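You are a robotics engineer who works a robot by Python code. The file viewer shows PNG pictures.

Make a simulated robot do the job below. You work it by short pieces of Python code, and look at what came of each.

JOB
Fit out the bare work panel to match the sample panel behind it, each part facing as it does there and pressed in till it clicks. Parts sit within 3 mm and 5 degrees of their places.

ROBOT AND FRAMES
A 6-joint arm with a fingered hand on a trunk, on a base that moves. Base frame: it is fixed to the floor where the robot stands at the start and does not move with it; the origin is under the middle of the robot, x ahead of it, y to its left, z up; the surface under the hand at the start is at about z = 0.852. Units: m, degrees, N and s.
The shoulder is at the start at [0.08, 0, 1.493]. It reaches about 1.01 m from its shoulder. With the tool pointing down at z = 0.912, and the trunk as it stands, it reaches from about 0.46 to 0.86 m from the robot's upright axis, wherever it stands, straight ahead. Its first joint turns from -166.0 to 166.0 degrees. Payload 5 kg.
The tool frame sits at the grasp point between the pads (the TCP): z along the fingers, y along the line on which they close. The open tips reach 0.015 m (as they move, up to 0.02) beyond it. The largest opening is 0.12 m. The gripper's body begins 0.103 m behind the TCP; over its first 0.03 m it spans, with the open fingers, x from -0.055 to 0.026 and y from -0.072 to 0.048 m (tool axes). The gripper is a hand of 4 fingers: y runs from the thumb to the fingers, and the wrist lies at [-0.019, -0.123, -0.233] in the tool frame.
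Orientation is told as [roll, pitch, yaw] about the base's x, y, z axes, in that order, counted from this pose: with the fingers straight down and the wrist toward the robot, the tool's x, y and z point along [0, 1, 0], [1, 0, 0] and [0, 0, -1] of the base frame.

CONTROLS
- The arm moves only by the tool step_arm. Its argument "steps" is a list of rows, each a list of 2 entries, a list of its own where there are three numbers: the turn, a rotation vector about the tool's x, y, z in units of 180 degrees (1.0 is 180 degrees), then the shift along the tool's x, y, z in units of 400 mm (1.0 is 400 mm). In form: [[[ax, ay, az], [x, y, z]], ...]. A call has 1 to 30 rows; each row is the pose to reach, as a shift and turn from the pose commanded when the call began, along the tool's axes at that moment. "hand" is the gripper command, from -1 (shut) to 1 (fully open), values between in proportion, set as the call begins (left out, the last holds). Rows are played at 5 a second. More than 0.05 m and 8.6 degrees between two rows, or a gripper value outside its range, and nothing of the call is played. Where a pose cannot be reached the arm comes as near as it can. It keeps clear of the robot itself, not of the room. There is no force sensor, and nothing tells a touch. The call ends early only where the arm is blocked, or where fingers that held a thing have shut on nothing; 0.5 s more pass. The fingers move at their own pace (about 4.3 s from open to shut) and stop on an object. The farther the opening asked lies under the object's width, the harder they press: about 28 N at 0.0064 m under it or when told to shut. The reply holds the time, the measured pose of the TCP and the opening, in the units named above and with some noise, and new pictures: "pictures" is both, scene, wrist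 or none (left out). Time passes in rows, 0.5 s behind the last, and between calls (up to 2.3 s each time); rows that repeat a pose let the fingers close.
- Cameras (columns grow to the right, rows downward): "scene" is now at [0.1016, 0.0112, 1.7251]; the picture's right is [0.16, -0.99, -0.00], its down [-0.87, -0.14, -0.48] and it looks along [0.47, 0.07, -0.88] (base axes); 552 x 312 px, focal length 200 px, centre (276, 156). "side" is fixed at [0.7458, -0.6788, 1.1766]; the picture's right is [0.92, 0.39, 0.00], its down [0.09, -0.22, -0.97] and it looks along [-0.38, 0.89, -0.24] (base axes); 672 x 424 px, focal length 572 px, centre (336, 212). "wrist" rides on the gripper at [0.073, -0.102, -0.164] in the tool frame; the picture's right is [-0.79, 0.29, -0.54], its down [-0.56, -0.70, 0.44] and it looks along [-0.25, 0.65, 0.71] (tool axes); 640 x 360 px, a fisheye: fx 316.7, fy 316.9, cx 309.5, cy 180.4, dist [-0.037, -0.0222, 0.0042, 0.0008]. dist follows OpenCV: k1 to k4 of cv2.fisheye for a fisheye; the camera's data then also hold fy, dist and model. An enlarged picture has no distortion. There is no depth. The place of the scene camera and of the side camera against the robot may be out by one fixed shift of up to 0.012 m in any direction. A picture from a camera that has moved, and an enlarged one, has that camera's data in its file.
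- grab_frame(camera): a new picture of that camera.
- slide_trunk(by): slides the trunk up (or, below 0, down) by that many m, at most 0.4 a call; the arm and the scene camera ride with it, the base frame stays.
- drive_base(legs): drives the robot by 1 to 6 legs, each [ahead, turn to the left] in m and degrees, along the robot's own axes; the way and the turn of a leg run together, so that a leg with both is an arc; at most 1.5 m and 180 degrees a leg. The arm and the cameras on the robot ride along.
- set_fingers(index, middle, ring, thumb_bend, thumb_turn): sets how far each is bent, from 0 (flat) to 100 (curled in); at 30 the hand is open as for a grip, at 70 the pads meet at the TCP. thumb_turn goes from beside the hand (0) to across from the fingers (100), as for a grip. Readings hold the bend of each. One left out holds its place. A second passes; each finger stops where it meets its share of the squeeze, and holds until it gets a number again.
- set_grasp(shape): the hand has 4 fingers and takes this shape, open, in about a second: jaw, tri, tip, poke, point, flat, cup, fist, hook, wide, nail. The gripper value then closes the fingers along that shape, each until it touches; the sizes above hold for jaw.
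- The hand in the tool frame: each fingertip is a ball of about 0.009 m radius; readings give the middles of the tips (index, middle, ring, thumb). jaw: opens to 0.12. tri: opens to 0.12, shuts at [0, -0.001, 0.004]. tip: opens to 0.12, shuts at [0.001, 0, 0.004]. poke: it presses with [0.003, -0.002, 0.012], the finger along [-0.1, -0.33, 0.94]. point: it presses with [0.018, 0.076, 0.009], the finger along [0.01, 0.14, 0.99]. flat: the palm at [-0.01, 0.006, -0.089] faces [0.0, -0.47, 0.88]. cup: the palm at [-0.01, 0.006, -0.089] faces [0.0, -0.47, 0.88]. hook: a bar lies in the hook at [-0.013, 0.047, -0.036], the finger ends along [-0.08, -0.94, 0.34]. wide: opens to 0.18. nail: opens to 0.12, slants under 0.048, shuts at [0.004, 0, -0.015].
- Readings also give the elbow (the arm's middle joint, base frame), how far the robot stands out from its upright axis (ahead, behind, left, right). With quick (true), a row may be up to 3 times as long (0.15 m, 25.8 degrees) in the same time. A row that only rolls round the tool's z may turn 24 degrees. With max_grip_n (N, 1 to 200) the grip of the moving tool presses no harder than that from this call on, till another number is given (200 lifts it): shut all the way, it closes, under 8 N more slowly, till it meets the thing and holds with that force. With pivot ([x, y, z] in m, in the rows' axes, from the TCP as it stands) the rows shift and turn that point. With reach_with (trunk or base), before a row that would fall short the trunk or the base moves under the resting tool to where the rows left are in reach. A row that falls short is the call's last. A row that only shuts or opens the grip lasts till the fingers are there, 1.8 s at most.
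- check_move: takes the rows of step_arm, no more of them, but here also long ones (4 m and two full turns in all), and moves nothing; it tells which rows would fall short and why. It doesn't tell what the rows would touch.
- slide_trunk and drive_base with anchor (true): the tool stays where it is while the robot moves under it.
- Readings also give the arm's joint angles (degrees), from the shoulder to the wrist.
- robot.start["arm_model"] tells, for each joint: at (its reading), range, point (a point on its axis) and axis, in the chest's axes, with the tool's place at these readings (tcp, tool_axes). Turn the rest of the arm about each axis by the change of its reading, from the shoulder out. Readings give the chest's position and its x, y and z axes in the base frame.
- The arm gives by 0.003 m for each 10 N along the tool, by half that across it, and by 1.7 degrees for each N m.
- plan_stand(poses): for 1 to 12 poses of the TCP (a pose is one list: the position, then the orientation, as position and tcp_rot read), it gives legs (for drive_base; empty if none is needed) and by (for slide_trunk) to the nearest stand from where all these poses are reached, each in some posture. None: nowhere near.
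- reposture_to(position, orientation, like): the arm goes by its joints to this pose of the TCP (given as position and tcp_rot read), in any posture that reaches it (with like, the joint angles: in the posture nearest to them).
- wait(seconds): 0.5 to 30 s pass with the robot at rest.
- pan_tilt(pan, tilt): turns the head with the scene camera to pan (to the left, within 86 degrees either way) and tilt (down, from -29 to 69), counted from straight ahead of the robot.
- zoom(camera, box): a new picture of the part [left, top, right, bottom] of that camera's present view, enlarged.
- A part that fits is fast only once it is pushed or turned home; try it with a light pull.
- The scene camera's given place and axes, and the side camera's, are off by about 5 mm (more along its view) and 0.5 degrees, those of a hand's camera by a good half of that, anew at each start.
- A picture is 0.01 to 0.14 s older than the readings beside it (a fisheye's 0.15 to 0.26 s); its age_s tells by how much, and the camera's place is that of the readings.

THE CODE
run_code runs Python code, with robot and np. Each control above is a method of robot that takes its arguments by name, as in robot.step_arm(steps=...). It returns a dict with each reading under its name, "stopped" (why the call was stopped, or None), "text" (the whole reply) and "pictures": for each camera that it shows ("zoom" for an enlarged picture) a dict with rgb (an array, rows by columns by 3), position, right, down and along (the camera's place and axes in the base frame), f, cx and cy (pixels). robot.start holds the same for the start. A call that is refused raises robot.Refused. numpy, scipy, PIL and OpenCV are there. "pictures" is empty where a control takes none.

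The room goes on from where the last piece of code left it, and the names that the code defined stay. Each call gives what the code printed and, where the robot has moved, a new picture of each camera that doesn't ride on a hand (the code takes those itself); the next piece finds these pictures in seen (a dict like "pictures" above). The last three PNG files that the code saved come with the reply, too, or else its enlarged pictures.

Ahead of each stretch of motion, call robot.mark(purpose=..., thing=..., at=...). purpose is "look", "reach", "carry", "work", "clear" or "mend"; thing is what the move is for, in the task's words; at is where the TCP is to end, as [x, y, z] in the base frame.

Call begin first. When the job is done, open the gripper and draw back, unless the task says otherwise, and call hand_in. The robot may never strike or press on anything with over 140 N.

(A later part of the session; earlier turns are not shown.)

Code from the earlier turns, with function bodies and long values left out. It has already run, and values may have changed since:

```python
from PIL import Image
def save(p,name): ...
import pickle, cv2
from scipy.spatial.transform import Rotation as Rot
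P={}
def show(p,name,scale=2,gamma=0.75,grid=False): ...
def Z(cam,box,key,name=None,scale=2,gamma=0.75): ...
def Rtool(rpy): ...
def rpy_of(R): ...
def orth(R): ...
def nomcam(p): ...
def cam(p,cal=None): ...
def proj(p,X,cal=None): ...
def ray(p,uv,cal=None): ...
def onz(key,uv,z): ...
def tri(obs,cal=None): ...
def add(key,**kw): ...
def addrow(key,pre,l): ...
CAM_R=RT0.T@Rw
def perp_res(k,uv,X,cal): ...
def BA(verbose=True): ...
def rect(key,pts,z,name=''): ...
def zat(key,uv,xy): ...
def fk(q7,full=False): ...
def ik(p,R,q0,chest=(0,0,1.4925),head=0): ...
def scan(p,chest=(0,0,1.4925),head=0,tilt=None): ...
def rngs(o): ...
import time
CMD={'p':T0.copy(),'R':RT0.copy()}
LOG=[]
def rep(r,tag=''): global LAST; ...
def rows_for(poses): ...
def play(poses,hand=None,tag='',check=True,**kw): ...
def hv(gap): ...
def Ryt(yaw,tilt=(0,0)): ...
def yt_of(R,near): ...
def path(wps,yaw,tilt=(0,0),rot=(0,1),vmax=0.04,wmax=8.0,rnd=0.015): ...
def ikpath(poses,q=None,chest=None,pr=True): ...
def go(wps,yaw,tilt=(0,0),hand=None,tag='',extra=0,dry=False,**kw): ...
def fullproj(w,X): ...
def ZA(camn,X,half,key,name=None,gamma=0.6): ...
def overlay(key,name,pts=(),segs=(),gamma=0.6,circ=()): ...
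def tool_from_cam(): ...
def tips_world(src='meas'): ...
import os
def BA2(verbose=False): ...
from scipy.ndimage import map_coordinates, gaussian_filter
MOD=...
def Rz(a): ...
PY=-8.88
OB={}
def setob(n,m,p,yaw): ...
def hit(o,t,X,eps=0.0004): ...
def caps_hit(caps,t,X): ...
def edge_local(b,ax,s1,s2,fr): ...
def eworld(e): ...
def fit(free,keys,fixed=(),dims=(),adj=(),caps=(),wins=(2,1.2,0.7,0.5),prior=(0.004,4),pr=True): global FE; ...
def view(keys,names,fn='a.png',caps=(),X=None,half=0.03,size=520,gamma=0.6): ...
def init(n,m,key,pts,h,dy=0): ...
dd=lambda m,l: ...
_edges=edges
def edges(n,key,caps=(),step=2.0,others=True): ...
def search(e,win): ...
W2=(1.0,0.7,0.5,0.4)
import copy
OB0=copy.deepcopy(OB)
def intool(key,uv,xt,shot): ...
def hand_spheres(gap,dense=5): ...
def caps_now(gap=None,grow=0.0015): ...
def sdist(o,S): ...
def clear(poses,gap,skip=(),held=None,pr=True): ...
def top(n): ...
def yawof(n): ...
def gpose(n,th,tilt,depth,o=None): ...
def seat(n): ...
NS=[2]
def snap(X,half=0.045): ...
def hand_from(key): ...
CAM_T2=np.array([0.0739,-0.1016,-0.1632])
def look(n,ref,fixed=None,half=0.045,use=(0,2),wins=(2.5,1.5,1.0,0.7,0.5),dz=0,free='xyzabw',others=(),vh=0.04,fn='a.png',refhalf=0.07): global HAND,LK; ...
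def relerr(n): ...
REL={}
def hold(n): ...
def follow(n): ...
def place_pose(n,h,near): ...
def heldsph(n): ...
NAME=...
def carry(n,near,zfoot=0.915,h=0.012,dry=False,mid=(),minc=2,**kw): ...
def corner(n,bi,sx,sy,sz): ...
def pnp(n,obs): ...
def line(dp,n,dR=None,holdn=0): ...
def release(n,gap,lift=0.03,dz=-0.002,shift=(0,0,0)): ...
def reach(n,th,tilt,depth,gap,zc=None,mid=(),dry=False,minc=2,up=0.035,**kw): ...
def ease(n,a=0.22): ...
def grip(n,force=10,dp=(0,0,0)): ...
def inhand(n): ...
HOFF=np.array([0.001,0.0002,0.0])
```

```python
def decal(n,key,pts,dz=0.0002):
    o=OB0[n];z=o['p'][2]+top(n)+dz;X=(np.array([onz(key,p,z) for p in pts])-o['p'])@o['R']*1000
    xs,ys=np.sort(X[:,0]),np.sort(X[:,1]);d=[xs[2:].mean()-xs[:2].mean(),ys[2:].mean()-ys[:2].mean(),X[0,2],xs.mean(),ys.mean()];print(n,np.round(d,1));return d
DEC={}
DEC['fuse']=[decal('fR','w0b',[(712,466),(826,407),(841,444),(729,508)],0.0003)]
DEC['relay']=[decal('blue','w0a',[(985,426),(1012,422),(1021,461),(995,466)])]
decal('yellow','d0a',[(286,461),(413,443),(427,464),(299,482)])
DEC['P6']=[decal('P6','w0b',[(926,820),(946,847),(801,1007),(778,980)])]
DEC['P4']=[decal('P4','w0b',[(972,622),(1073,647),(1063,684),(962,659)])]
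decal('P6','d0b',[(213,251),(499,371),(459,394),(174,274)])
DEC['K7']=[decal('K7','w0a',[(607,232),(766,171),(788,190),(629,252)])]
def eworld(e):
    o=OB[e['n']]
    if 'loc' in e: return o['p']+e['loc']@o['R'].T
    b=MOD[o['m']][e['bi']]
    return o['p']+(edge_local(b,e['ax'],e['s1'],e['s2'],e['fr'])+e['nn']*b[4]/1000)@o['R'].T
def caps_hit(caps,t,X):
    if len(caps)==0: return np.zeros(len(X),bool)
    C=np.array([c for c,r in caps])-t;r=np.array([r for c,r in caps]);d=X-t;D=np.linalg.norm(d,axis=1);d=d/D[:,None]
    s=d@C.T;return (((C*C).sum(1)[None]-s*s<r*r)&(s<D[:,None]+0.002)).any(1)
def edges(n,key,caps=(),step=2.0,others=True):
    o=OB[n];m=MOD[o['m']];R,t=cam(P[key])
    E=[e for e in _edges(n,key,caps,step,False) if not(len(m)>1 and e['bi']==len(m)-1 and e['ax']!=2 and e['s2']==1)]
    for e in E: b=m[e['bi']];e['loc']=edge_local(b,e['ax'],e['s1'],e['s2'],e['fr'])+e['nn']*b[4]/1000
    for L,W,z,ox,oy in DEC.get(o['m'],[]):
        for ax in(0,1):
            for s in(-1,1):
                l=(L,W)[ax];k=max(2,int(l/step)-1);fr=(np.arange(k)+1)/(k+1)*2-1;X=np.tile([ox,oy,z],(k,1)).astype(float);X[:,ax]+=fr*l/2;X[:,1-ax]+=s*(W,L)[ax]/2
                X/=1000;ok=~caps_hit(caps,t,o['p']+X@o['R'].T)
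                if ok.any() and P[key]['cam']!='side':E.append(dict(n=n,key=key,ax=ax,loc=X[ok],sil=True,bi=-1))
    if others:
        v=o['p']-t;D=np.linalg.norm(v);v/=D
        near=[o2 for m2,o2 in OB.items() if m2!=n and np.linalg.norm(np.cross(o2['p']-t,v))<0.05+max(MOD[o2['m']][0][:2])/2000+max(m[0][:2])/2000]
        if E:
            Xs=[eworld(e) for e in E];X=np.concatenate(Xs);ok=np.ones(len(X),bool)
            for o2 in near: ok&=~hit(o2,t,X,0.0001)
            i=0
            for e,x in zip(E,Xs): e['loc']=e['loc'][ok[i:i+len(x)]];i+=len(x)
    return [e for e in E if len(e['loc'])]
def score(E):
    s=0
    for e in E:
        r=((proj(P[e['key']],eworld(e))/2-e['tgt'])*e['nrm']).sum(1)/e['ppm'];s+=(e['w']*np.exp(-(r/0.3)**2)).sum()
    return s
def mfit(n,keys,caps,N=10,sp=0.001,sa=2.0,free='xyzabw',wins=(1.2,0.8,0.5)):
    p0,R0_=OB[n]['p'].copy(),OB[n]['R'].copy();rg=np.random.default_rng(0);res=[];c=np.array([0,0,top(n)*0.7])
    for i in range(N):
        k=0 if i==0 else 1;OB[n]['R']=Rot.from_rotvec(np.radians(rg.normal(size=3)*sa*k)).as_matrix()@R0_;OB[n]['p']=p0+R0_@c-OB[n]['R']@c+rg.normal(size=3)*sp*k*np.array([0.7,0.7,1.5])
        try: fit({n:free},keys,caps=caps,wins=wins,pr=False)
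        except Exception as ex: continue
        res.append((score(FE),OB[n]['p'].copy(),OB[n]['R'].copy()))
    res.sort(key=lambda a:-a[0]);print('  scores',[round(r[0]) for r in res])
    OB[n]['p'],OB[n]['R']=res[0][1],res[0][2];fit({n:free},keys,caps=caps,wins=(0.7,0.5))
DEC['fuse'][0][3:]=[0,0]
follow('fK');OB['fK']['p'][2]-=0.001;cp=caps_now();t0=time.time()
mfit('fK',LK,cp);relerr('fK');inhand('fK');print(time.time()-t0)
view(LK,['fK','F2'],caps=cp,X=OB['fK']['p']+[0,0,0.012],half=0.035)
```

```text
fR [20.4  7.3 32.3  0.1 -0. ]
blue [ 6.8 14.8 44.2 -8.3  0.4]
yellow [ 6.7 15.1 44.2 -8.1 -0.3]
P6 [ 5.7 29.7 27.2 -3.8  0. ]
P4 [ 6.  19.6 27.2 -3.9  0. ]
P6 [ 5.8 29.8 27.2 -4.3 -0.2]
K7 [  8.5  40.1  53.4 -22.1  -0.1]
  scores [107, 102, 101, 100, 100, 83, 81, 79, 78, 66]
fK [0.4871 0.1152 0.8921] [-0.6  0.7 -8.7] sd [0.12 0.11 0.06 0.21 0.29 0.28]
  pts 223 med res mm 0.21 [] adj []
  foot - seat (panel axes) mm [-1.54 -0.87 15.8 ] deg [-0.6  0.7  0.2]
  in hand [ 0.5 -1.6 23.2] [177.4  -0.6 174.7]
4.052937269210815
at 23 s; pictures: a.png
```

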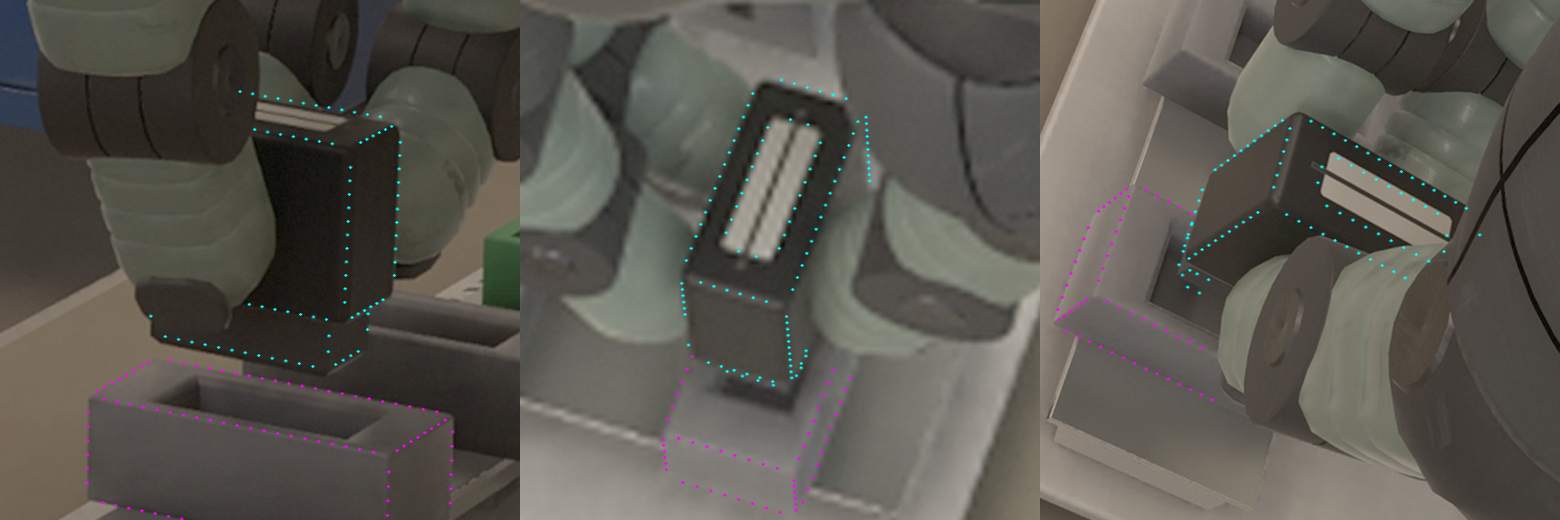

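```python
fit({},[LK[1]],fixed=['F2','F1','H4','D'],adj=[[LK[1]]],caps=cp,wins=(1,0.6,0.5))
mfit('fK',LK[:2],cp);relerr('fK')
a=view(LK[:2],['fK','F2'],None,caps=cp,X=OB['fK']['p']+[0,0,0.012],half=0.035);keep=copy.deepcopy(OB['fK'])
follow('fK');mfit('fK',LK[2:],cp);relerr('fK');inhand('fK')
b=view(LK[2:],['fK','F2'],None,caps=cp,X=OB['fK']['p']+[0,0,0.012],half=0.035)
Image.fromarray(np.hstack([a,b])).save('a.png');print(P[LK[1]]['position'],[P[k]['age_s'] for k in LK])
```

```text
pts 180 med res mm 0.11 [] adj [ 0.5 -0.3 -1.1 -0.   0.3  1.1]
  scores [89, 88, 88, 87, 86, 86, 86, 84, 63, 56]
fK [0.487  0.1156 0.8917] [-0.5  0.3 -8.4] sd [0.1  0.1  0.07 0.21 0.25 0.24]
  pts 157 med res mm 0.15 [] adj []
  foot - seat (panel axes) mm [-1.75 -0.48 15.44] deg [-0.5  0.3  0.5]
  scores [51, 51, 51, 51, 50, 50, 33, 33, 31, 30]
fK [0.489  0.1173 0.8886] [-1.8  1.3 -8.7] sd [0.35 0.4  0.76 0.45 0.36 0.39]
  pts 67 med res mm 0.09 [] adj []
  foot - seat (panel axes) mm [-0.01  1.57 12.31] deg [-1.8  1.3  0.2]
  in hand [-0.9  0.8 26.8] [176.2  -1.2 174.8]
[0.1013 0.0113 1.7251] [0.016, 0.041, 0.179]
at 23 s; pictures: a.png
```

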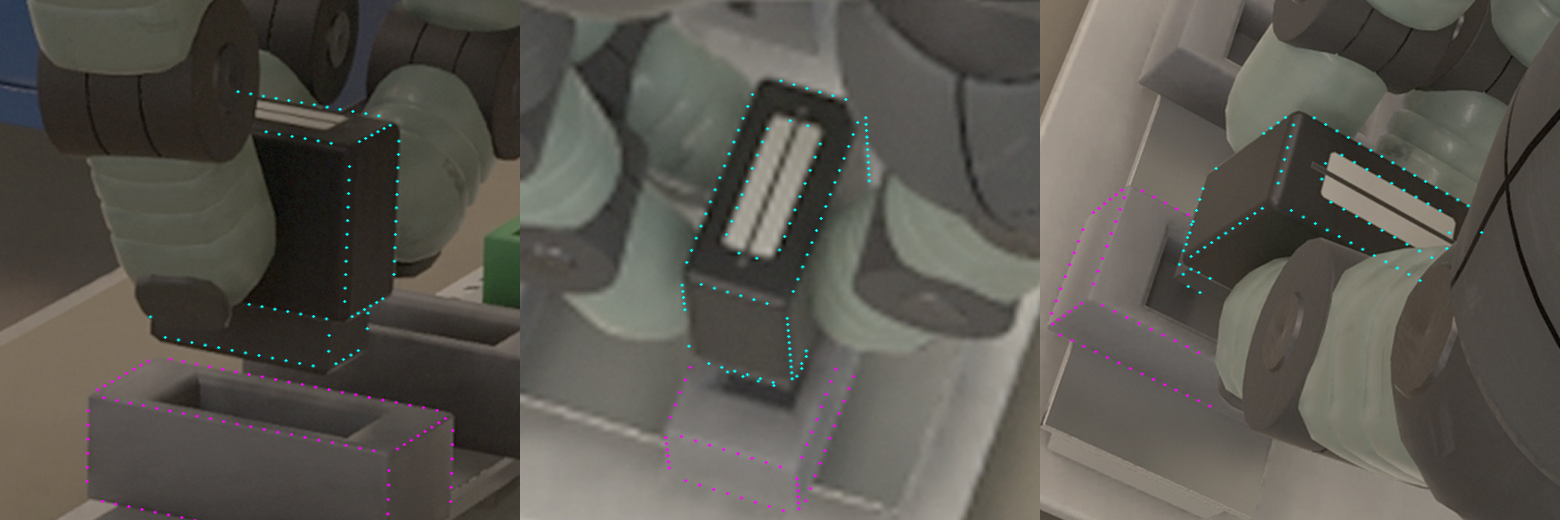

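```python
def look(n,ref,fixed=None,half=0.045,use=(0,1,2),dz=0,free='xyzabw',others=(),vh=0.037,fn='a.png',refhalf=0.07,N=8,size=460,**mk):
    X=OB[n]['p']+OB[n]['R']@[0,0,top(n)/2]
    K=snap(X,half);kx='x'+K[2];ZA('wrist',ref,refhalf,kx)
    for k in(K[2],kx):
        Rn,_=nomcam(P[k]);P[k]['position']=CMD['p']+hoff(CMD['p'])+[0,0,dz]+Rn@CAM_R.T@CAM_T2
    global HAND,LK,cp
    cp=caps_now();fixed=fixed or [m for m in OB if m!=n and np.linalg.norm(OB[m]['p']-ref)<0.15]
    try:
        fit({},[K[2],kx],fixed=fixed,adj=[[K[2],kx]],caps=cp,wins=(2.5,1.5,0.8,0.5))
    except Exception as ex: print('no camera fit',ex)
    HAND=hand_from(kx);LK=K;print('  hand-cmd mm',((HAND[0]-CMD['p'])*1000).round(2),'rot',np.degrees(Rot.from_matrix(HAND[1]@CMD['R'].T).as_rotvec()).round(2))
    if free: mfit(n,[K[i] for i in use],cp,N=N,free=free,**mk)
    view(K,[n]+list(others),fn,caps=cp,X=OB[n]['p']+OB[n]['R']@[0,0,top(n)*0.4],half=vh,size=size)
    relerr(n);inhand(n);return K
def hoff(p): return np.array([0.001+(p[0]-0.70)*0.007,0.0002,0.0])
def lower(n,h,nrows=3,tag='lower'):
    hold(n);p,y,t=place_pose(n,h,CMD['yaw']);R=Ryt(y,t);dR=Rot.from_matrix(R@CMD['R'].T).as_rotvec();dp=p-CMD['p']
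    fr=[(0.7,0.5),(1,0.87),(1,1)] if nrows==3 else [(min(1,(i+1)/(nrows-1)),1-(1-(i+1)/nrows)**1.6) for i in range(nrows)]
    ps=[(CMD['p']+dp*[a,a,b],Rot.from_rotvec(dR*a).as_matrix()@CMD['R']) for a,b in fr]
    play(ps,tag=tag+' '+n);CMD['yaw']=y;follow(n)
OB['fK']=keep;OB['fK']['p']=OB['fK']['p']+[0.0001,0,0];OB['fK']['R']=Rz(PY)@Rot.from_euler('xyz',[-0.6,0.5,0.3],degrees=True).as_matrix()
lower('fK',0.0095)
look('fK',(0.51,0.16,0.884),others=['F2'])
```

```text
lower fK t 24.5 stopped None | cmd [0.4892 0.1155 0.9086] [-0.2 -2.9 75.6] | meas-cmd mm [-0.2 -0.1  0.4] fk-cmd [-0.3  1.1  2. ] [0.0, -2.7, 75.6] gap 0.01
   q [2.7, 2.4, 0.0, 102.2, 38.9, -94.0, -71.8] chest [0.0009, 0.0005, 1.4941] bend [68.0, 66.0, 100.0, 66.0, 100.0] tips [[12.5, 11.4, 4.7], [-10.6, 14.0, 5.0], [-33.1, -5.4, -76.7], [0.9, -14.8, 3.4]]
  pts 290 med res mm 0.05 [] adj [-1.4  0.6 -2.3  0.2  0.  -0.2]
  hand-cmd mm [-0.13 -0.15  0.2 ] rot [-0.24  0.09 -0.06]
  scores [135, 131, 130, 130, 130, 130, 127, 58]
fK [0.4881 0.1136 0.8857] [-3.4  0.6 -9.5] sd [0.12 0.12 0.05 0.24 0.27 0.24]
  pts 231 med res mm 0.16 [] adj []
  foot - seat (panel axes) mm [-0.29 -2.23  9.44] deg [-3.4  0.6 -0.6]
  in hand [ 0.5 -3.  22.9] [174.   -1.  175.1]
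at 24 s; pictures: scene, side, a.png
```

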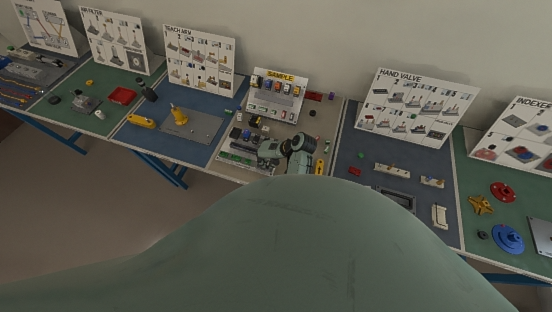

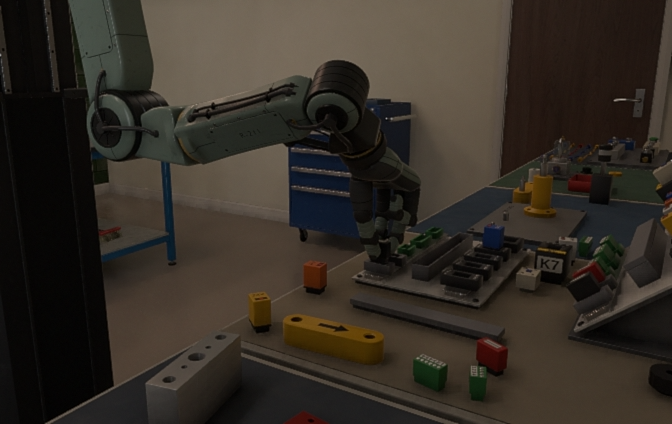

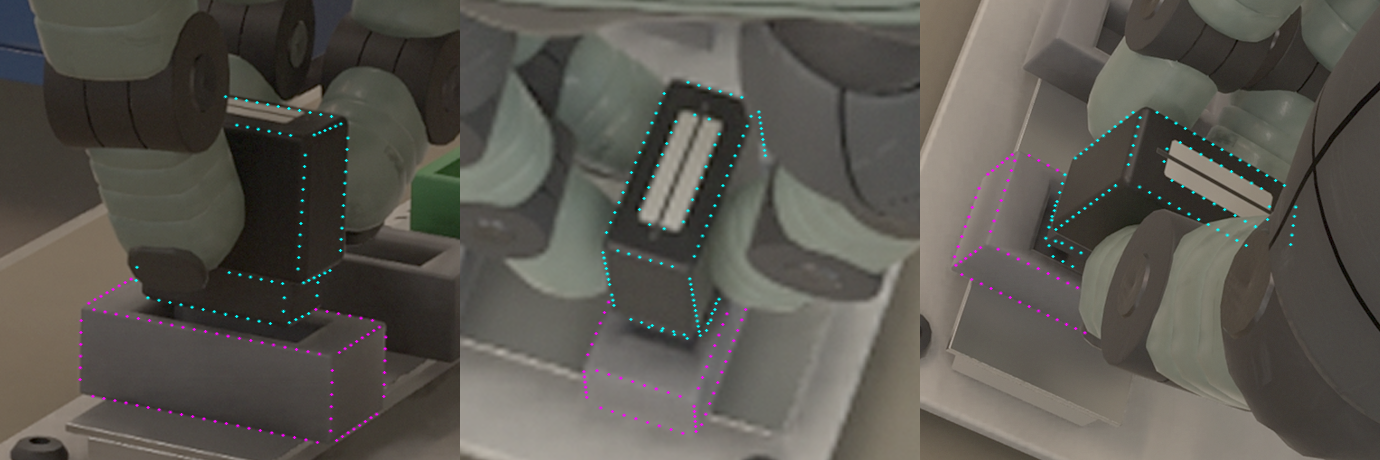

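```python
def wcrop(key,c=(-0.09,0.23),h=0.16,size=520,gamma=0.45):
    p=P[key];a=((np.array(p['rgb'])/255.)**gamma*255).astype(np.uint8);k=size/(2*h*p['f']);u0=p['cx']+p['f']*(c[0]-h);v0=p['cy']+p['f']*(c[1]-h)
    return cv2.warpAffine(a,np.array([[k,0,-k*u0],[0,k,-k*v0]]),(size,size),flags=cv2.INTER_CUBIC)
k=NS[0]-1
Image.fromarray(np.hstack([wcrop('w%d'%i) for i in(k-2,k-1,k)])).save('a.png')
view(LK[1:],['fK','F2'],'b.png',caps=cp,X=OB['fK']['p']+[0,0,0.008],half=0.028,size=800,gamma=0.45)
```

```text
at 24 s; pictures: a.png, b.png
```

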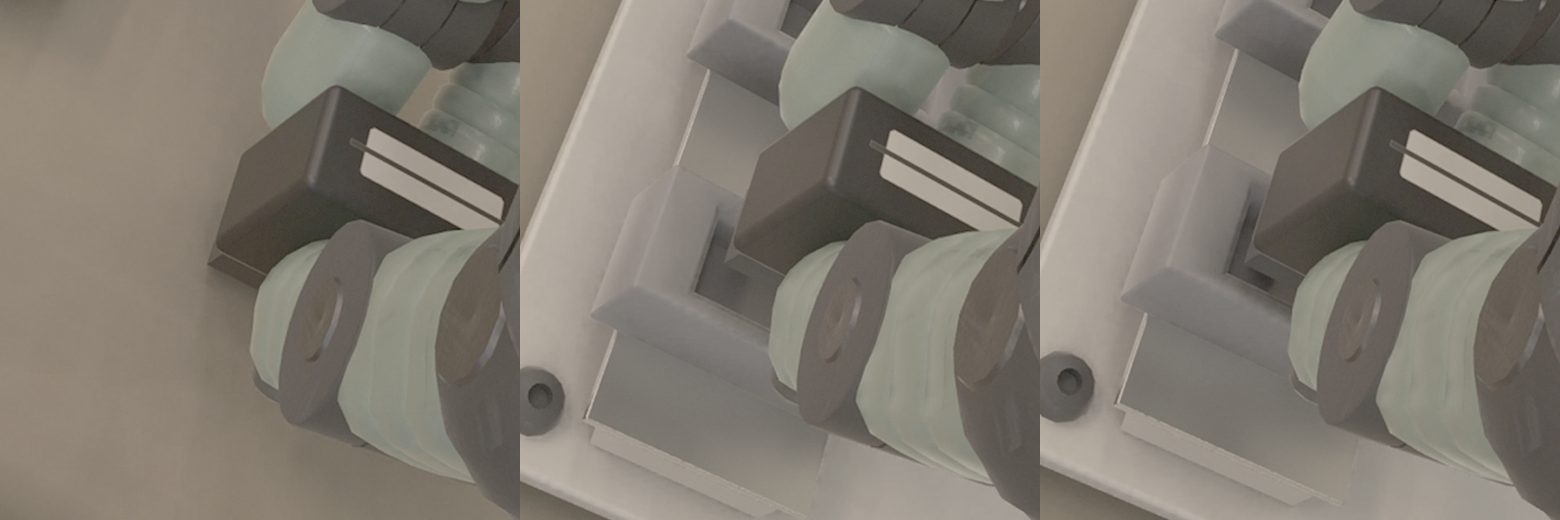

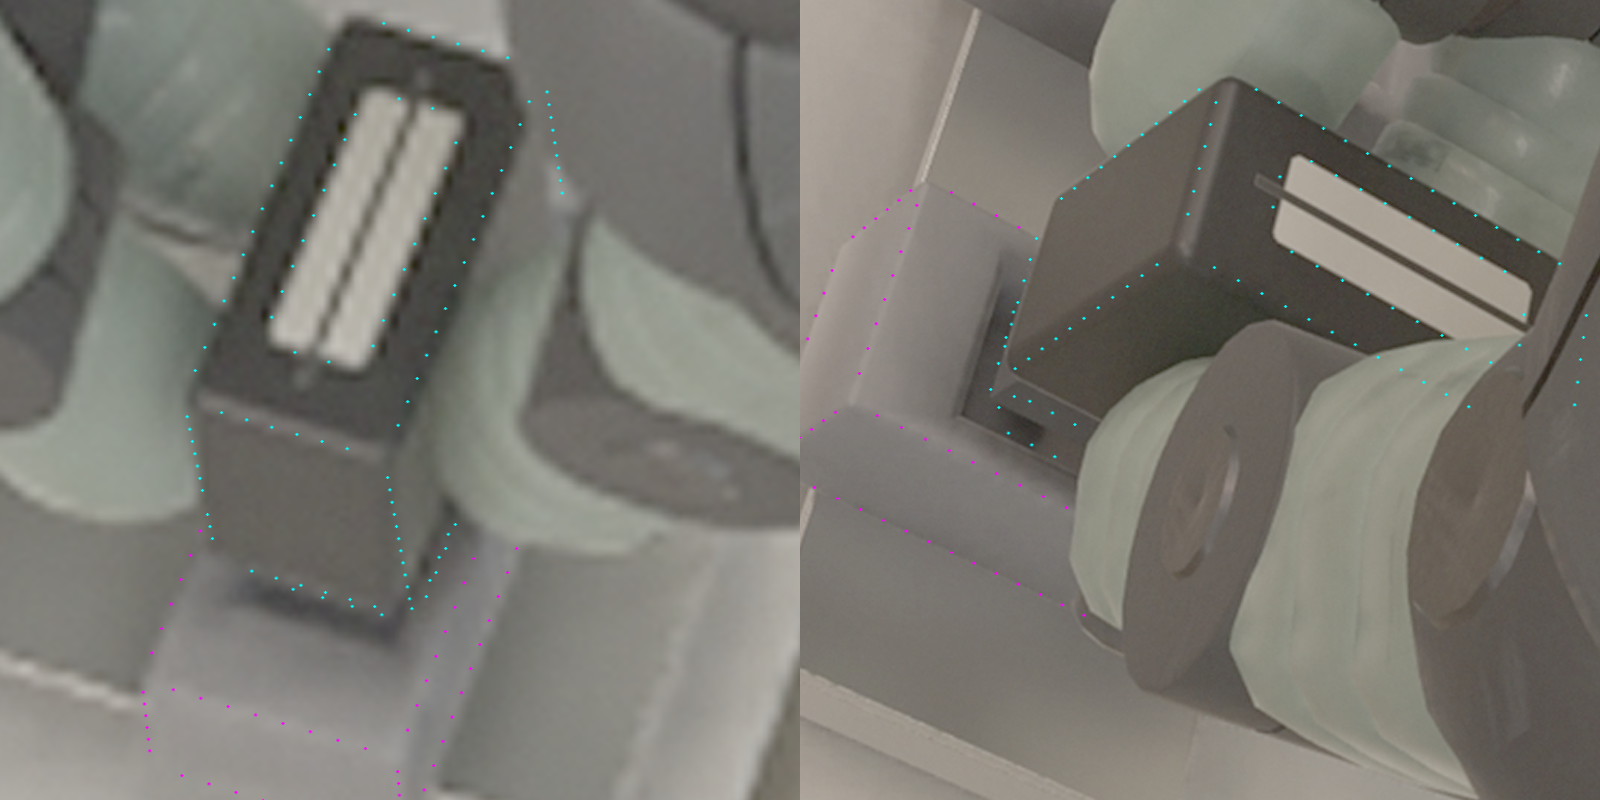

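```python
def search(e,win):
    p=P[e['key']]
    if '_g2' not in p: p['_g2']=gaussian_filter((np.array(p['rgb'])/255.)**0.5*255,(0.8,0.8,0))
    X=eworld(e);dv=OB[e['n']]['R'][:,e['ax']];uv=proj(p,X)/2;tv=proj(p,X+dv*0.001)/2-uv
    R,t=cam(p);nw=np.cross(dv,X[0]-t);nw/=np.linalg.norm(nw)
    nrm=np.c_[-tv[:,1],tv[:,0]];nrm/=np.linalg.norm(nrm,axis=1)[:,None]
    ppm=abs(((proj(p,X+nw*0.001)/2-uv)*nrm).sum(1)).mean()
    Wp=max(1.8,win*ppm);s=np.arange(-Wp-1,Wp+1.01,0.25);al=np.linspace(-1.2,1.2,9)
    G_=uv[:,None,None,:]+nrm[:,None,None,:]*s[None,:,None,None]+tv[:,None,None,:]*al[None,None,:,None]-0.5
    pr=np.stack([map_coordinates(p['_g2'][...,c],[G_[...,1],G_[...,0]],order=1,mode='nearest').mean(2) for c in range(3)],-1)
    g=np.linalg.norm(pr[:,8:]-pr[:,:-8],axis=-1)/2;s=s[4:-4]
    pk=np.zeros_like(g,bool);pk[:,1:-1]=(g[:,1:-1]>=g[:,2:])&(g[:,1:-1]>g[:,:-2])
    gw=pk*(g>1.2)*(g>0.3*g.max(1,keepdims=True))*g**0.4*np.exp(-0.5*(s/(Wp*0.7))**2);i=gw.argmax(1)
    gm=g[np.arange(len(i)),i];H,W=p['rgb'].shape[:2]
    ok=(gw.max(1)>0)&(uv[:,0]>3)&(uv[:,0]<W-3)&(uv[:,1]>3)&(uv[:,1]<H-3)
    o=OB[e['n']];dm=Wp/ppm*1.5/1000;far=lambda Y:t+(Y-t)*1.5
    if not e['sil']: ok&=hit(o,t,far(X+nw*dm),0)&hit(o,t,far(X-nw*dm),0)
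    e.update(tgt=uv+nrm*s[i][:,None],nrm=nrm,ppm=ppm,w=ok*np.minimum(1,gm/3.5)*(1 if e['sil'] else 0.4)*(0.7 if p['cam']=='scene' else 1))
k=NS[0]-1;now=copy.deepcopy(OB['fK']);OB['fK']=copy.deepcopy(OB0['fK'])
print(k,[ (i,P['w%d'%i]['position'].round(3)) for i in range(k-3,k+1)])
S_=hand_spheres(0.029,8)[:-24];lg=[l for l in LOG if l['tag']=='at fK'][0];cp6=[(np.array(lg['position'])+Rtool(lg['tcp_rot'])@s[:3],s[3]+0.0015) for s in S_]
fit({'fR':'xyzw'},['d0b','w0b'],dims=dd('fuse',[(0,0),(0,1),(0,3),(0,4),(1,0),(1,1),(1,2)]),wins=W2)
fit({'fK':'xyzw'},['d%d'%(k-3),'s%d'%(k-3),'w%d'%(k-3)],caps=cp6,wins=W2)
a=view(['w%d'%(k-3)],['fK'],None,caps=cp6,half=0.028,gamma=0.45,X=OB['fK']['p']+[0,0,0.012])
OB['fK']=now;follow('fK');mfit('fK',LK,cp);relerr('fK');inhand('fK')
Image.fromarray(np.hstack([a,view([LK[0],LK[2]],['fK','F2'],None,caps=cp,X=OB['fK']['p']+[0,0,0.012],half=0.028,gamma=0.45)])).save('a.png');os.remove('b.png')
```

```text
11 [(8, array([ 0.604, -0.053,  1.033])), (9, array([ 0.604, -0.053,  1.033])), (10, array([0.392, 0.029, 1.074])), (11, array([0.39 , 0.029, 1.067]))]
fR [ 0.6866 -0.0953  0.8523] [  0.    0.  -35.7] sd [0.03 0.03 0.03 0.13]
  pts 197 med res mm 0.09 [(('fuse', 0, 0), np.float64(32.0)), (('fuse', 0, 1), np.float64(15.0)), (('fuse', 0, 3), np.float64(32.0)), (('fuse', 0, 4), np.float64(1.2)), (('fuse', 1, 0), np.float64(26.0)), (('fuse', 1, 1), np.float64(11.5)), (('fuse', 1, 2), np.float64(1.0))] adj []
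fK [0.6972 0.0421 0.8522] [  0.    0.  -10.6] sd [0.04 0.03 0.05 0.17]
  pts 234 med res mm 0.12 [] adj []
  scores [130, 130, 129, 129, 128, 128, 125, 124, 101, 66]
fK [0.4885 0.1154 0.8859] [ 0.4  0.7 -8.9] sd [0.08 0.1  0.04 0.21 0.19 0.23]
  pts 248 med res mm 0.14 [] adj []
  foot - seat (panel axes) mm [-0.21 -0.4   9.58] deg [ 0.4  0.7 -0. ]
  in hand [ 0.6 -1.1 22.9] [177.9  -1.1 174.5]
at 24 s; pictures: a.png
```

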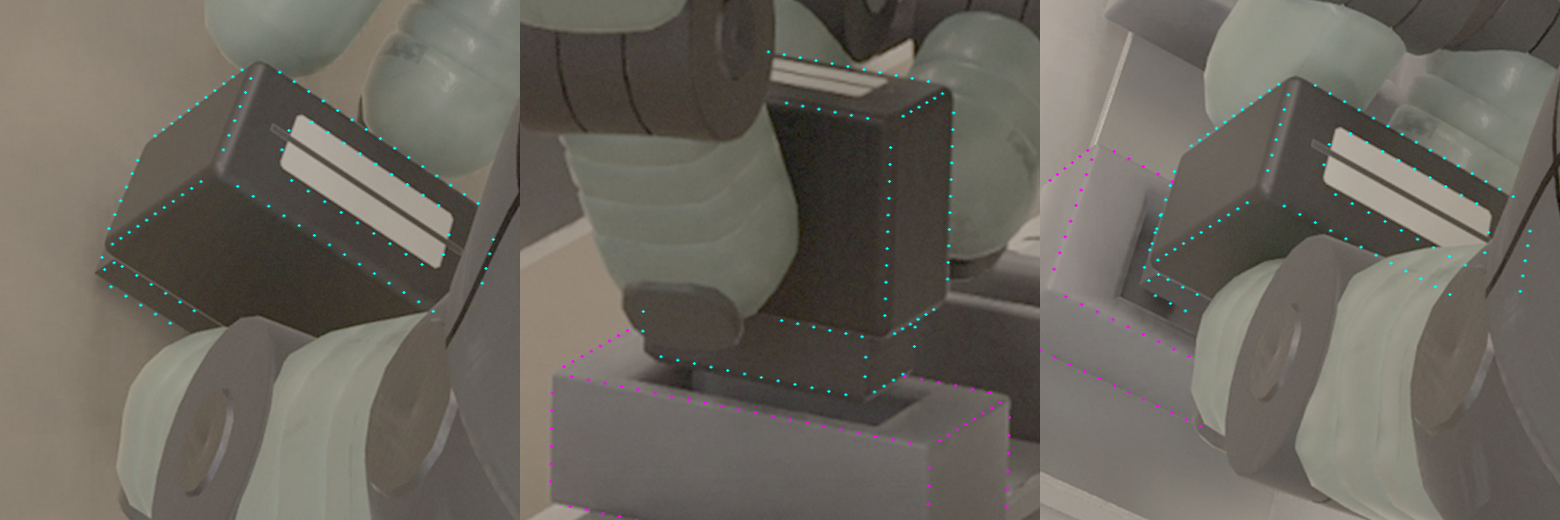

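```python
def press(n,over=0.006,corr=True,**kw):
    s=seat(n);d=s['p']-OB[n]['p'];h=-d[2];d[2]=0
    if not corr: d*=0
    zs=[0.0012,0.0035,0.0035+(h-0.0035)*0.55,h+over*0.15,h+over*0.55,h+over*0.9,h+over] if h>0.006 else [h*0.6,h+over*0.3,h+over*0.75,h+over]
    robot.mark(purpose='work',thing=NAME[n],at=(CMD['p']+d-[0,0,h]).tolist())
    play([(CMD['p']+d-[0,0,z],CMD['R']) for z in zs],tag='press '+n,**kw)
    OB[n].update(seat(n));OB[n]['p']=OB[n]['p']+[0,0,0.0005]
def dzm(): return LAST['position'][2]-CMD['p'][2]
press('fK',0.006)
look('fK',(0.51,0.16,0.884),others=['F2'],dz=dzm())
```

```text
press fK t 26.0 stopped None | cmd [0.4895 0.1159 0.893 ] [-0.2 -2.9 75.6] | meas-cmd mm [-2.2  0.5  7. ] fk-cmd [-1.   0.4  8.6] [-0.4, -2.9, 75.8] gap 0.0103
   q [2.7, 2.2, 0.0, 100.9, 38.9, -92.5, -73.0] chest [-0.002, -0.0002, 1.493] bend [68.0, 67.0, 100.0, 66.0, 100.0] tips [[12.5, 11.4, 4.7], [-10.5, 14.3, 4.2], [-33.1, -5.4, -76.7], [1.7, -16.3, 3.1]]
  pts 258 med res mm 0.07 [] adj [ 0.1  0.6 -0.3  0.2 -0.6 -1.4]
  hand-cmd mm [-1.04 -0.17  8.4 ] rot [-0.09 -0.26  0.03]
  scores [79, 69, 68, 68, 61, 59, 56, 56]
fK [0.4883 0.1138 0.8759] [ -3.8  -1.9 -10.1] sd [0.17 0.19 0.08 0.37 0.37 0.31]
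  pts 178 med res mm 0.16 [] adj []
  foot - seat (panel axes) mm [-0.17 -2.07 -0.36] deg [-3.8 -1.9 -1.2]
  in hand [-0.1 -3.2 25.3] [173.4   1.2 175.7]
at 26 s; pictures: scene, side, a.png
```

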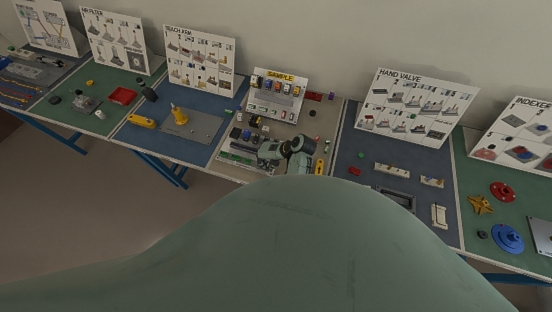

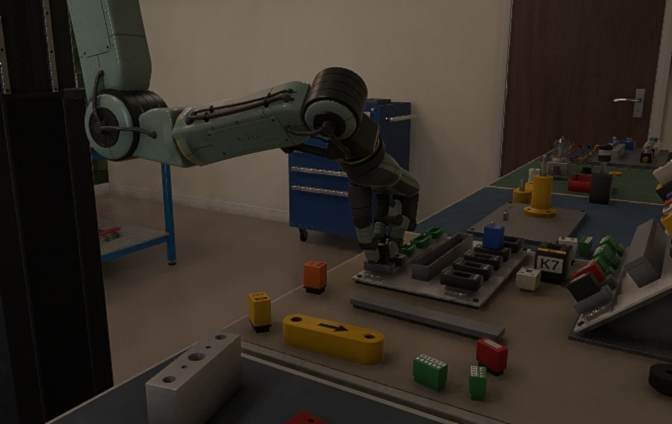

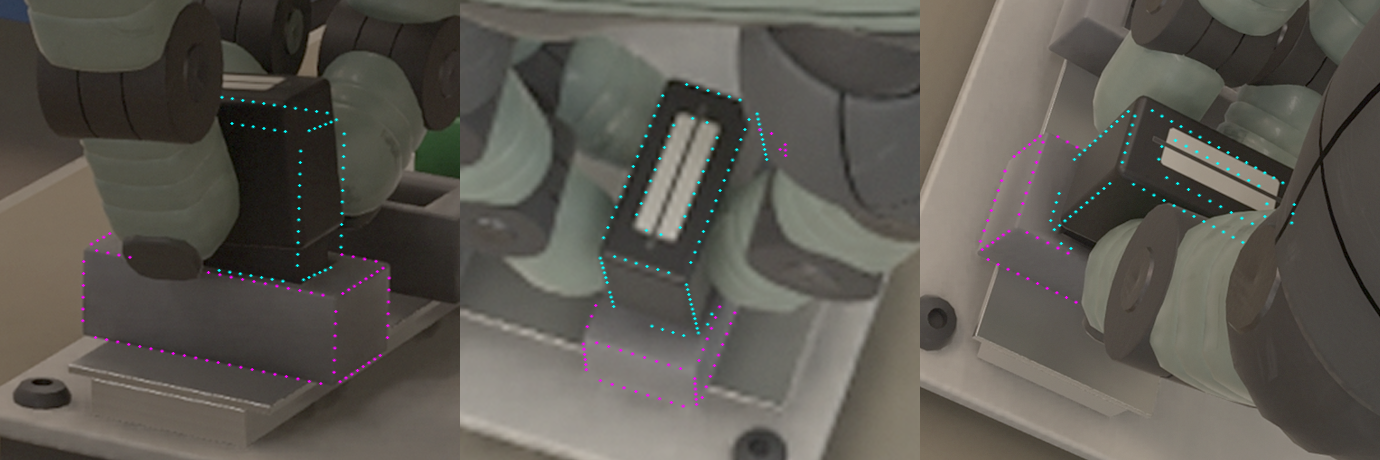

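```python
OB['fK'].update(seat('fK'));OB['fK']['R']=Rz(PY)@Rot.from_euler('xyz',[0,-8,0],degrees=True).as_matrix();OB['fK']['p']=OB['fK']['p']+[0.001,0,0.003]
mfit('fK',LK,cp,N=14);relerr('fK');inhand('fK')
view([LK[0],LK[2]],['fK','F2'],'a.png',caps=cp,X=OB['fK']['p']+[0,0,0.010],half=0.028,size=800,gamma=0.45)
```

```text
scores [110, 106, 105, 103, 103, 102, 101, 101, 99, 96, 94, 91, 65, 61]
fK [0.4894 0.1142 0.8806] [ -0.8  -7.6 -11.3] sd [0.12 0.17 0.05 0.33 0.25 0.26]
  pts 212 med res mm 0.12 [] adj []
  foot - seat (panel axes) mm [ 0.86 -1.42  4.28] deg [-0.8 -7.6 -2.4]
  in hand [-1.2 -2.2 20.7] [176.4   7.  176.5]
at 26 s; pictures: a.png
```

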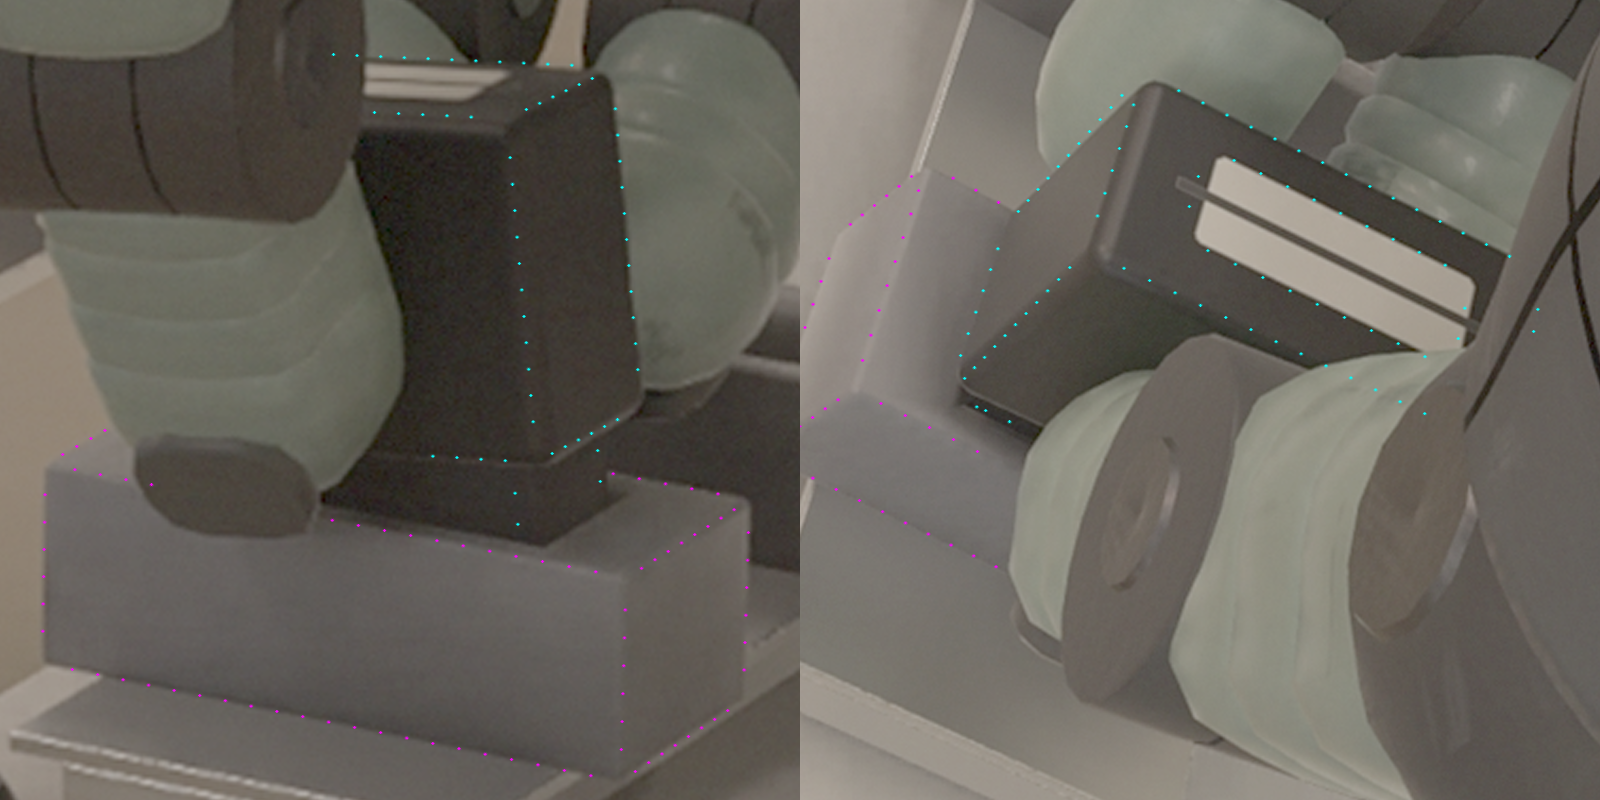

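```python
def v2(key,uv,X0,half,size):
    p=P[key];c=proj(p,X0)[0]/2;h=np.abs(proj(p,X0+np.r_[np.eye(3),-np.eye(3)]*half)/2-c).max();k=size/(2*h)
    return tuple(2*(np.array(uv)/k+c-h))
n='fK';X0=OB['fK']['p']+[0,0,0.010];V=lambda key,uv:v2(key,uv,X0,0.028,800);d_,s_,w_=LK
pnp(n,[(d_,V(d_,(608,72)),corner(n,0,1,1,1)),(d_,V(d_,(506,132)),corner(n,0,1,-1,1)),(d_,V(d_,(548,464)),corner(n,0,1,-1,-1)),(d_,V(d_,(645,408)),corner(n,0,1,1,-1)),
 (w_,V(w_,(356,82)),corner(n,0,-1,1,1)),(w_,V(w_,(304,256)),corner(n,0,-1,-1,1)),(w_,V(w_,(160,386)),corner(n,0,-1,-1,-1)),(w_,V(w_,(377,182)),(-0.012,0,0.0324))])
fit({n:'xyzabw'},[d_,w_],caps=cp,wins=(0.7,0.5));relerr(n);inhand(n)
view(LK,['fK','F2'],'a.png',caps=cp,X=X0,half=0.028,size=520,gamma=0.45)
for sx in(1,-1):
    for sy in(1,-1): print(sx,sy,(Rz(PY).T@(OB[n]['p']+OB[n]['R']@corner(n,1,sx,sy,-1)-OB['F2']['p'])*1000).round(1))
```

```text
pnp res [0.5  0.3  0.41 0.27 0.15 0.62 0.11 0.3 ]
  foot - seat (panel axes) mm [ 1.19 -0.68  4.34] deg [ 1.5 -6.9 -3.3]
fK [0.4892 0.1142 0.8806] [ -1.   -6.4 -10.5] sd [0.13 0.24 0.08 0.48 0.33 0.39]
  pts 116 med res mm 0.11 [] adj []
  foot - seat (panel axes) mm [ 0.63 -1.46  4.3 ] deg [-1.  -6.4 -1.6]
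  in hand [-0.9 -2.3 20.7] [176.2   5.7 175.8]
1 1 [13.5  3.8 -1.3]
1 -1 [13.1 -7.4 -1.1]
-1 1 [-12.1   4.6  -4.1]
-1 -1 [-12.5  -6.7  -3.9]
at 26 s; pictures: a.png
```

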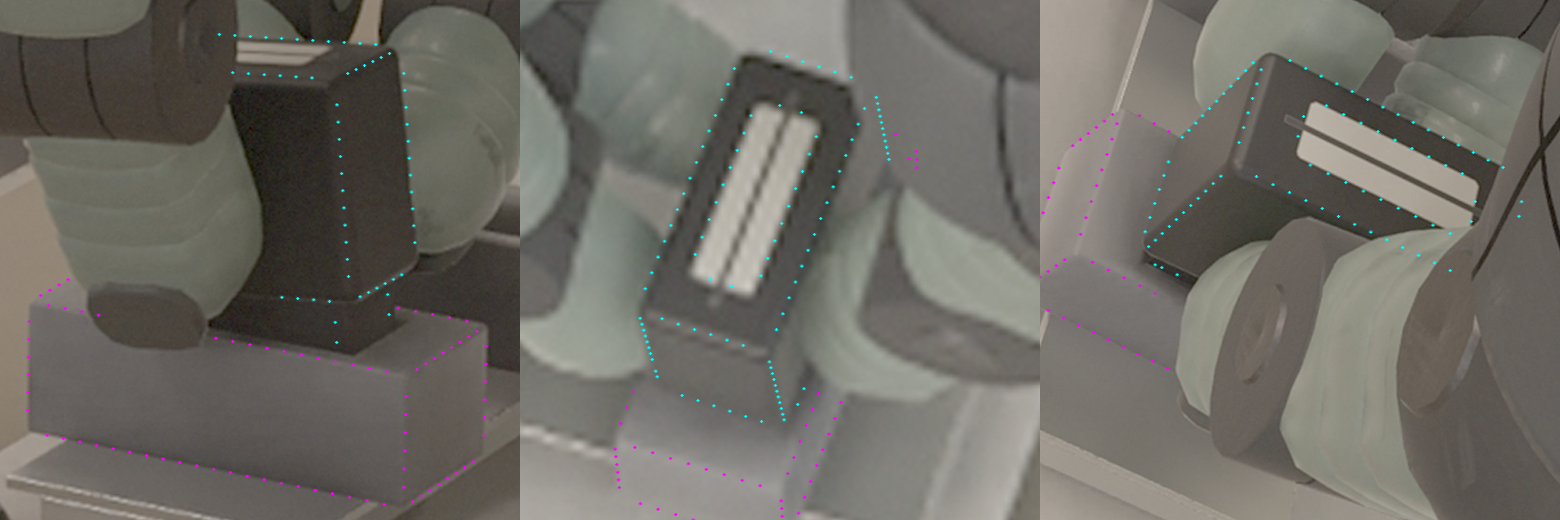

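```python
fit({},[s_],fixed=['F2','F1','H4','D'],adj=[[s_]],caps=cp,wins=(1.5,1,0.6,0.5))
OB['fK'].update(seat('fK'));OB['fK']['R']=Rz(PY)@Rot.from_euler('xyz',[0,-10,-1],degrees=True).as_matrix();OB['fK']['p']=OB['fK']['p']+Rz(PY)@[0.002,-0.0005,0.004]
mfit(n,[d_,s_],cp,N=14,sp=0.0006,sa=1.5);relerr(n);inhand(n)
view(LK[:2],['fK','F2'],'a.png',caps=cp,X=X0,half=0.028,size=520,gamma=0.45)
for sx in(1,-1):
    for sy in(1,-1): print(sx,sy,(Rz(PY).T@(OB[n]['p']+OB[n]['R']@corner(n,1,sx,sy,-1)-OB['F2']['p'])*1000).round(1))
```

```text
pts 168 med res mm 0.12 [] adj [ 0.3 -0.1 -0.2 -0.1  0.2  1. ]
  scores [67, 66, 66, 66, 66, 66, 66, 65, 65, 65, 65, 63, 56, 49]
fK [0.4896 0.1146 0.8799] [ -0.6  -8.  -10.4] sd [0.13 0.21 0.06 0.41 0.32 0.37]
  pts 134 med res mm 0.13 [] adj []
  foot - seat (panel axes) mm [ 1.   -1.05  3.66] deg [-0.6 -8.  -1.5]
  in hand [-1.2 -1.9 21.4] [176.6   7.3 175.7]
1 1 [13.8  4.3 -1.5]
1 -1 [13.4 -7.  -1.4]
-1 1 [-11.8   4.9  -5.1]
-1 -1 [-12.1  -6.3  -5. ]
at 26 s; pictures: a.png
```

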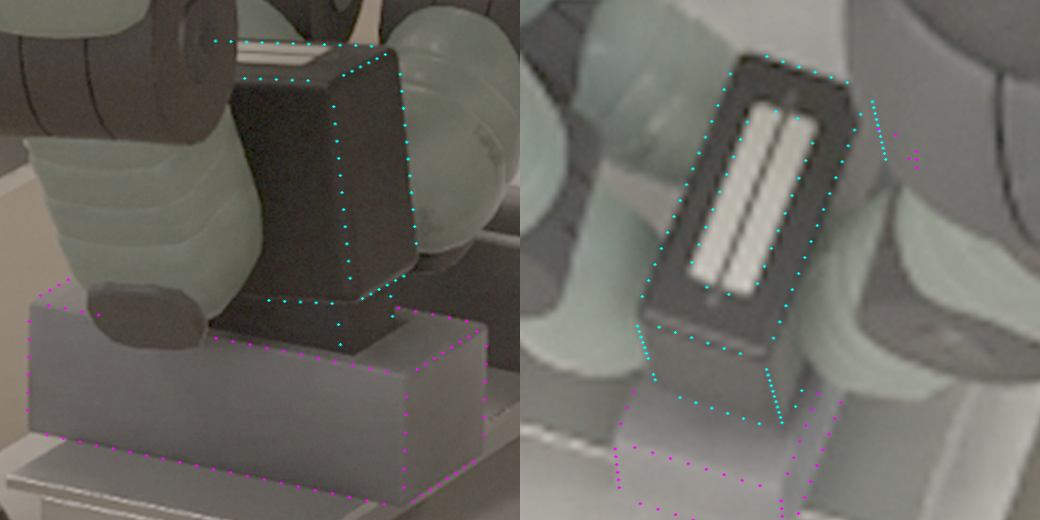

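```python
REL[n]=(HAND[1].T@(OB[n]['p']-HAND[0])+[0,0.0003,0],HAND[1].T@OB[n]['R'])
p,y,t=place_pose(n,0.009,CMD['yaw']);R=Ryt(y,t);dR=Rot.from_matrix(R@CMD['R'].T).as_rotvec();dp=p-CMD['p'];print(dp,np.degrees(dR))
robot.mark(purpose='mend',thing='black fuse',at=p.tolist())
ps=[(CMD['p']+dp*[a,a,b],Rot.from_rotvec(dR*a).as_matrix()@CMD['R']) for a,b in[(0,0.4),(0.2,0.7),(0.65,0.92),(0.95,1),(1,1)]]
play(ps,tag='ease');CMD['yaw']=y;follow(n)
look('fK',(0.51,0.16,0.884),others=['F2'],vh=0.03,size=520)
```

```text
[0.0009611  0.00002535 0.01372205] [1.83273308 7.52536299 1.61152344]
ease t 27.3 stopped None | cmd [0.4904 0.1159 0.9067] [ 7.5 -2.8 76.8] | meas-cmd mm [-0.2 -0.9  0.7] fk-cmd [-0.6 -0.4 -0.5] [7.2, -2.8, 76.8] gap 0.0102
   q [3.5, 6.9, 0.0, 95.6, 40.9, -99.1, -70.1] chest [0.0002, 0.0005, 1.4922] bend [68.0, 67.0, 100.0, 66.0, 100.0] tips [[11.0, 12.2, 4.4], [-10.7, 14.2, 4.4], [-33.1, -5.4, -76.7], [1.1, -15.5, 3.8]]
  pts 232 med res mm 0.10 [] adj [ 2.4 -0.1 10.8  0.4  0.8 -0.2]
  hand-cmd mm [-0.46 -0.14 -0.13] rot [-0.    0.1  -0.28]
  scores [126, 117, 117, 116, 110, 72, 62, 54]
fK [0.4877 0.1166 0.8848] [ 2.8  4.3 -8.1] sd [0.09 0.11 0.05 0.23 0.23 0.25]
  pts 238 med res mm 0.12 [] adj []
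  foot - seat (panel axes) mm [-1.17  0.64  8.46] deg [2.8 4.3 0.7]
  in hand [-0.6 -0.8 21.9] [179.3   3.  174.9]
at 27 s; pictures: scene, side, a.png
```

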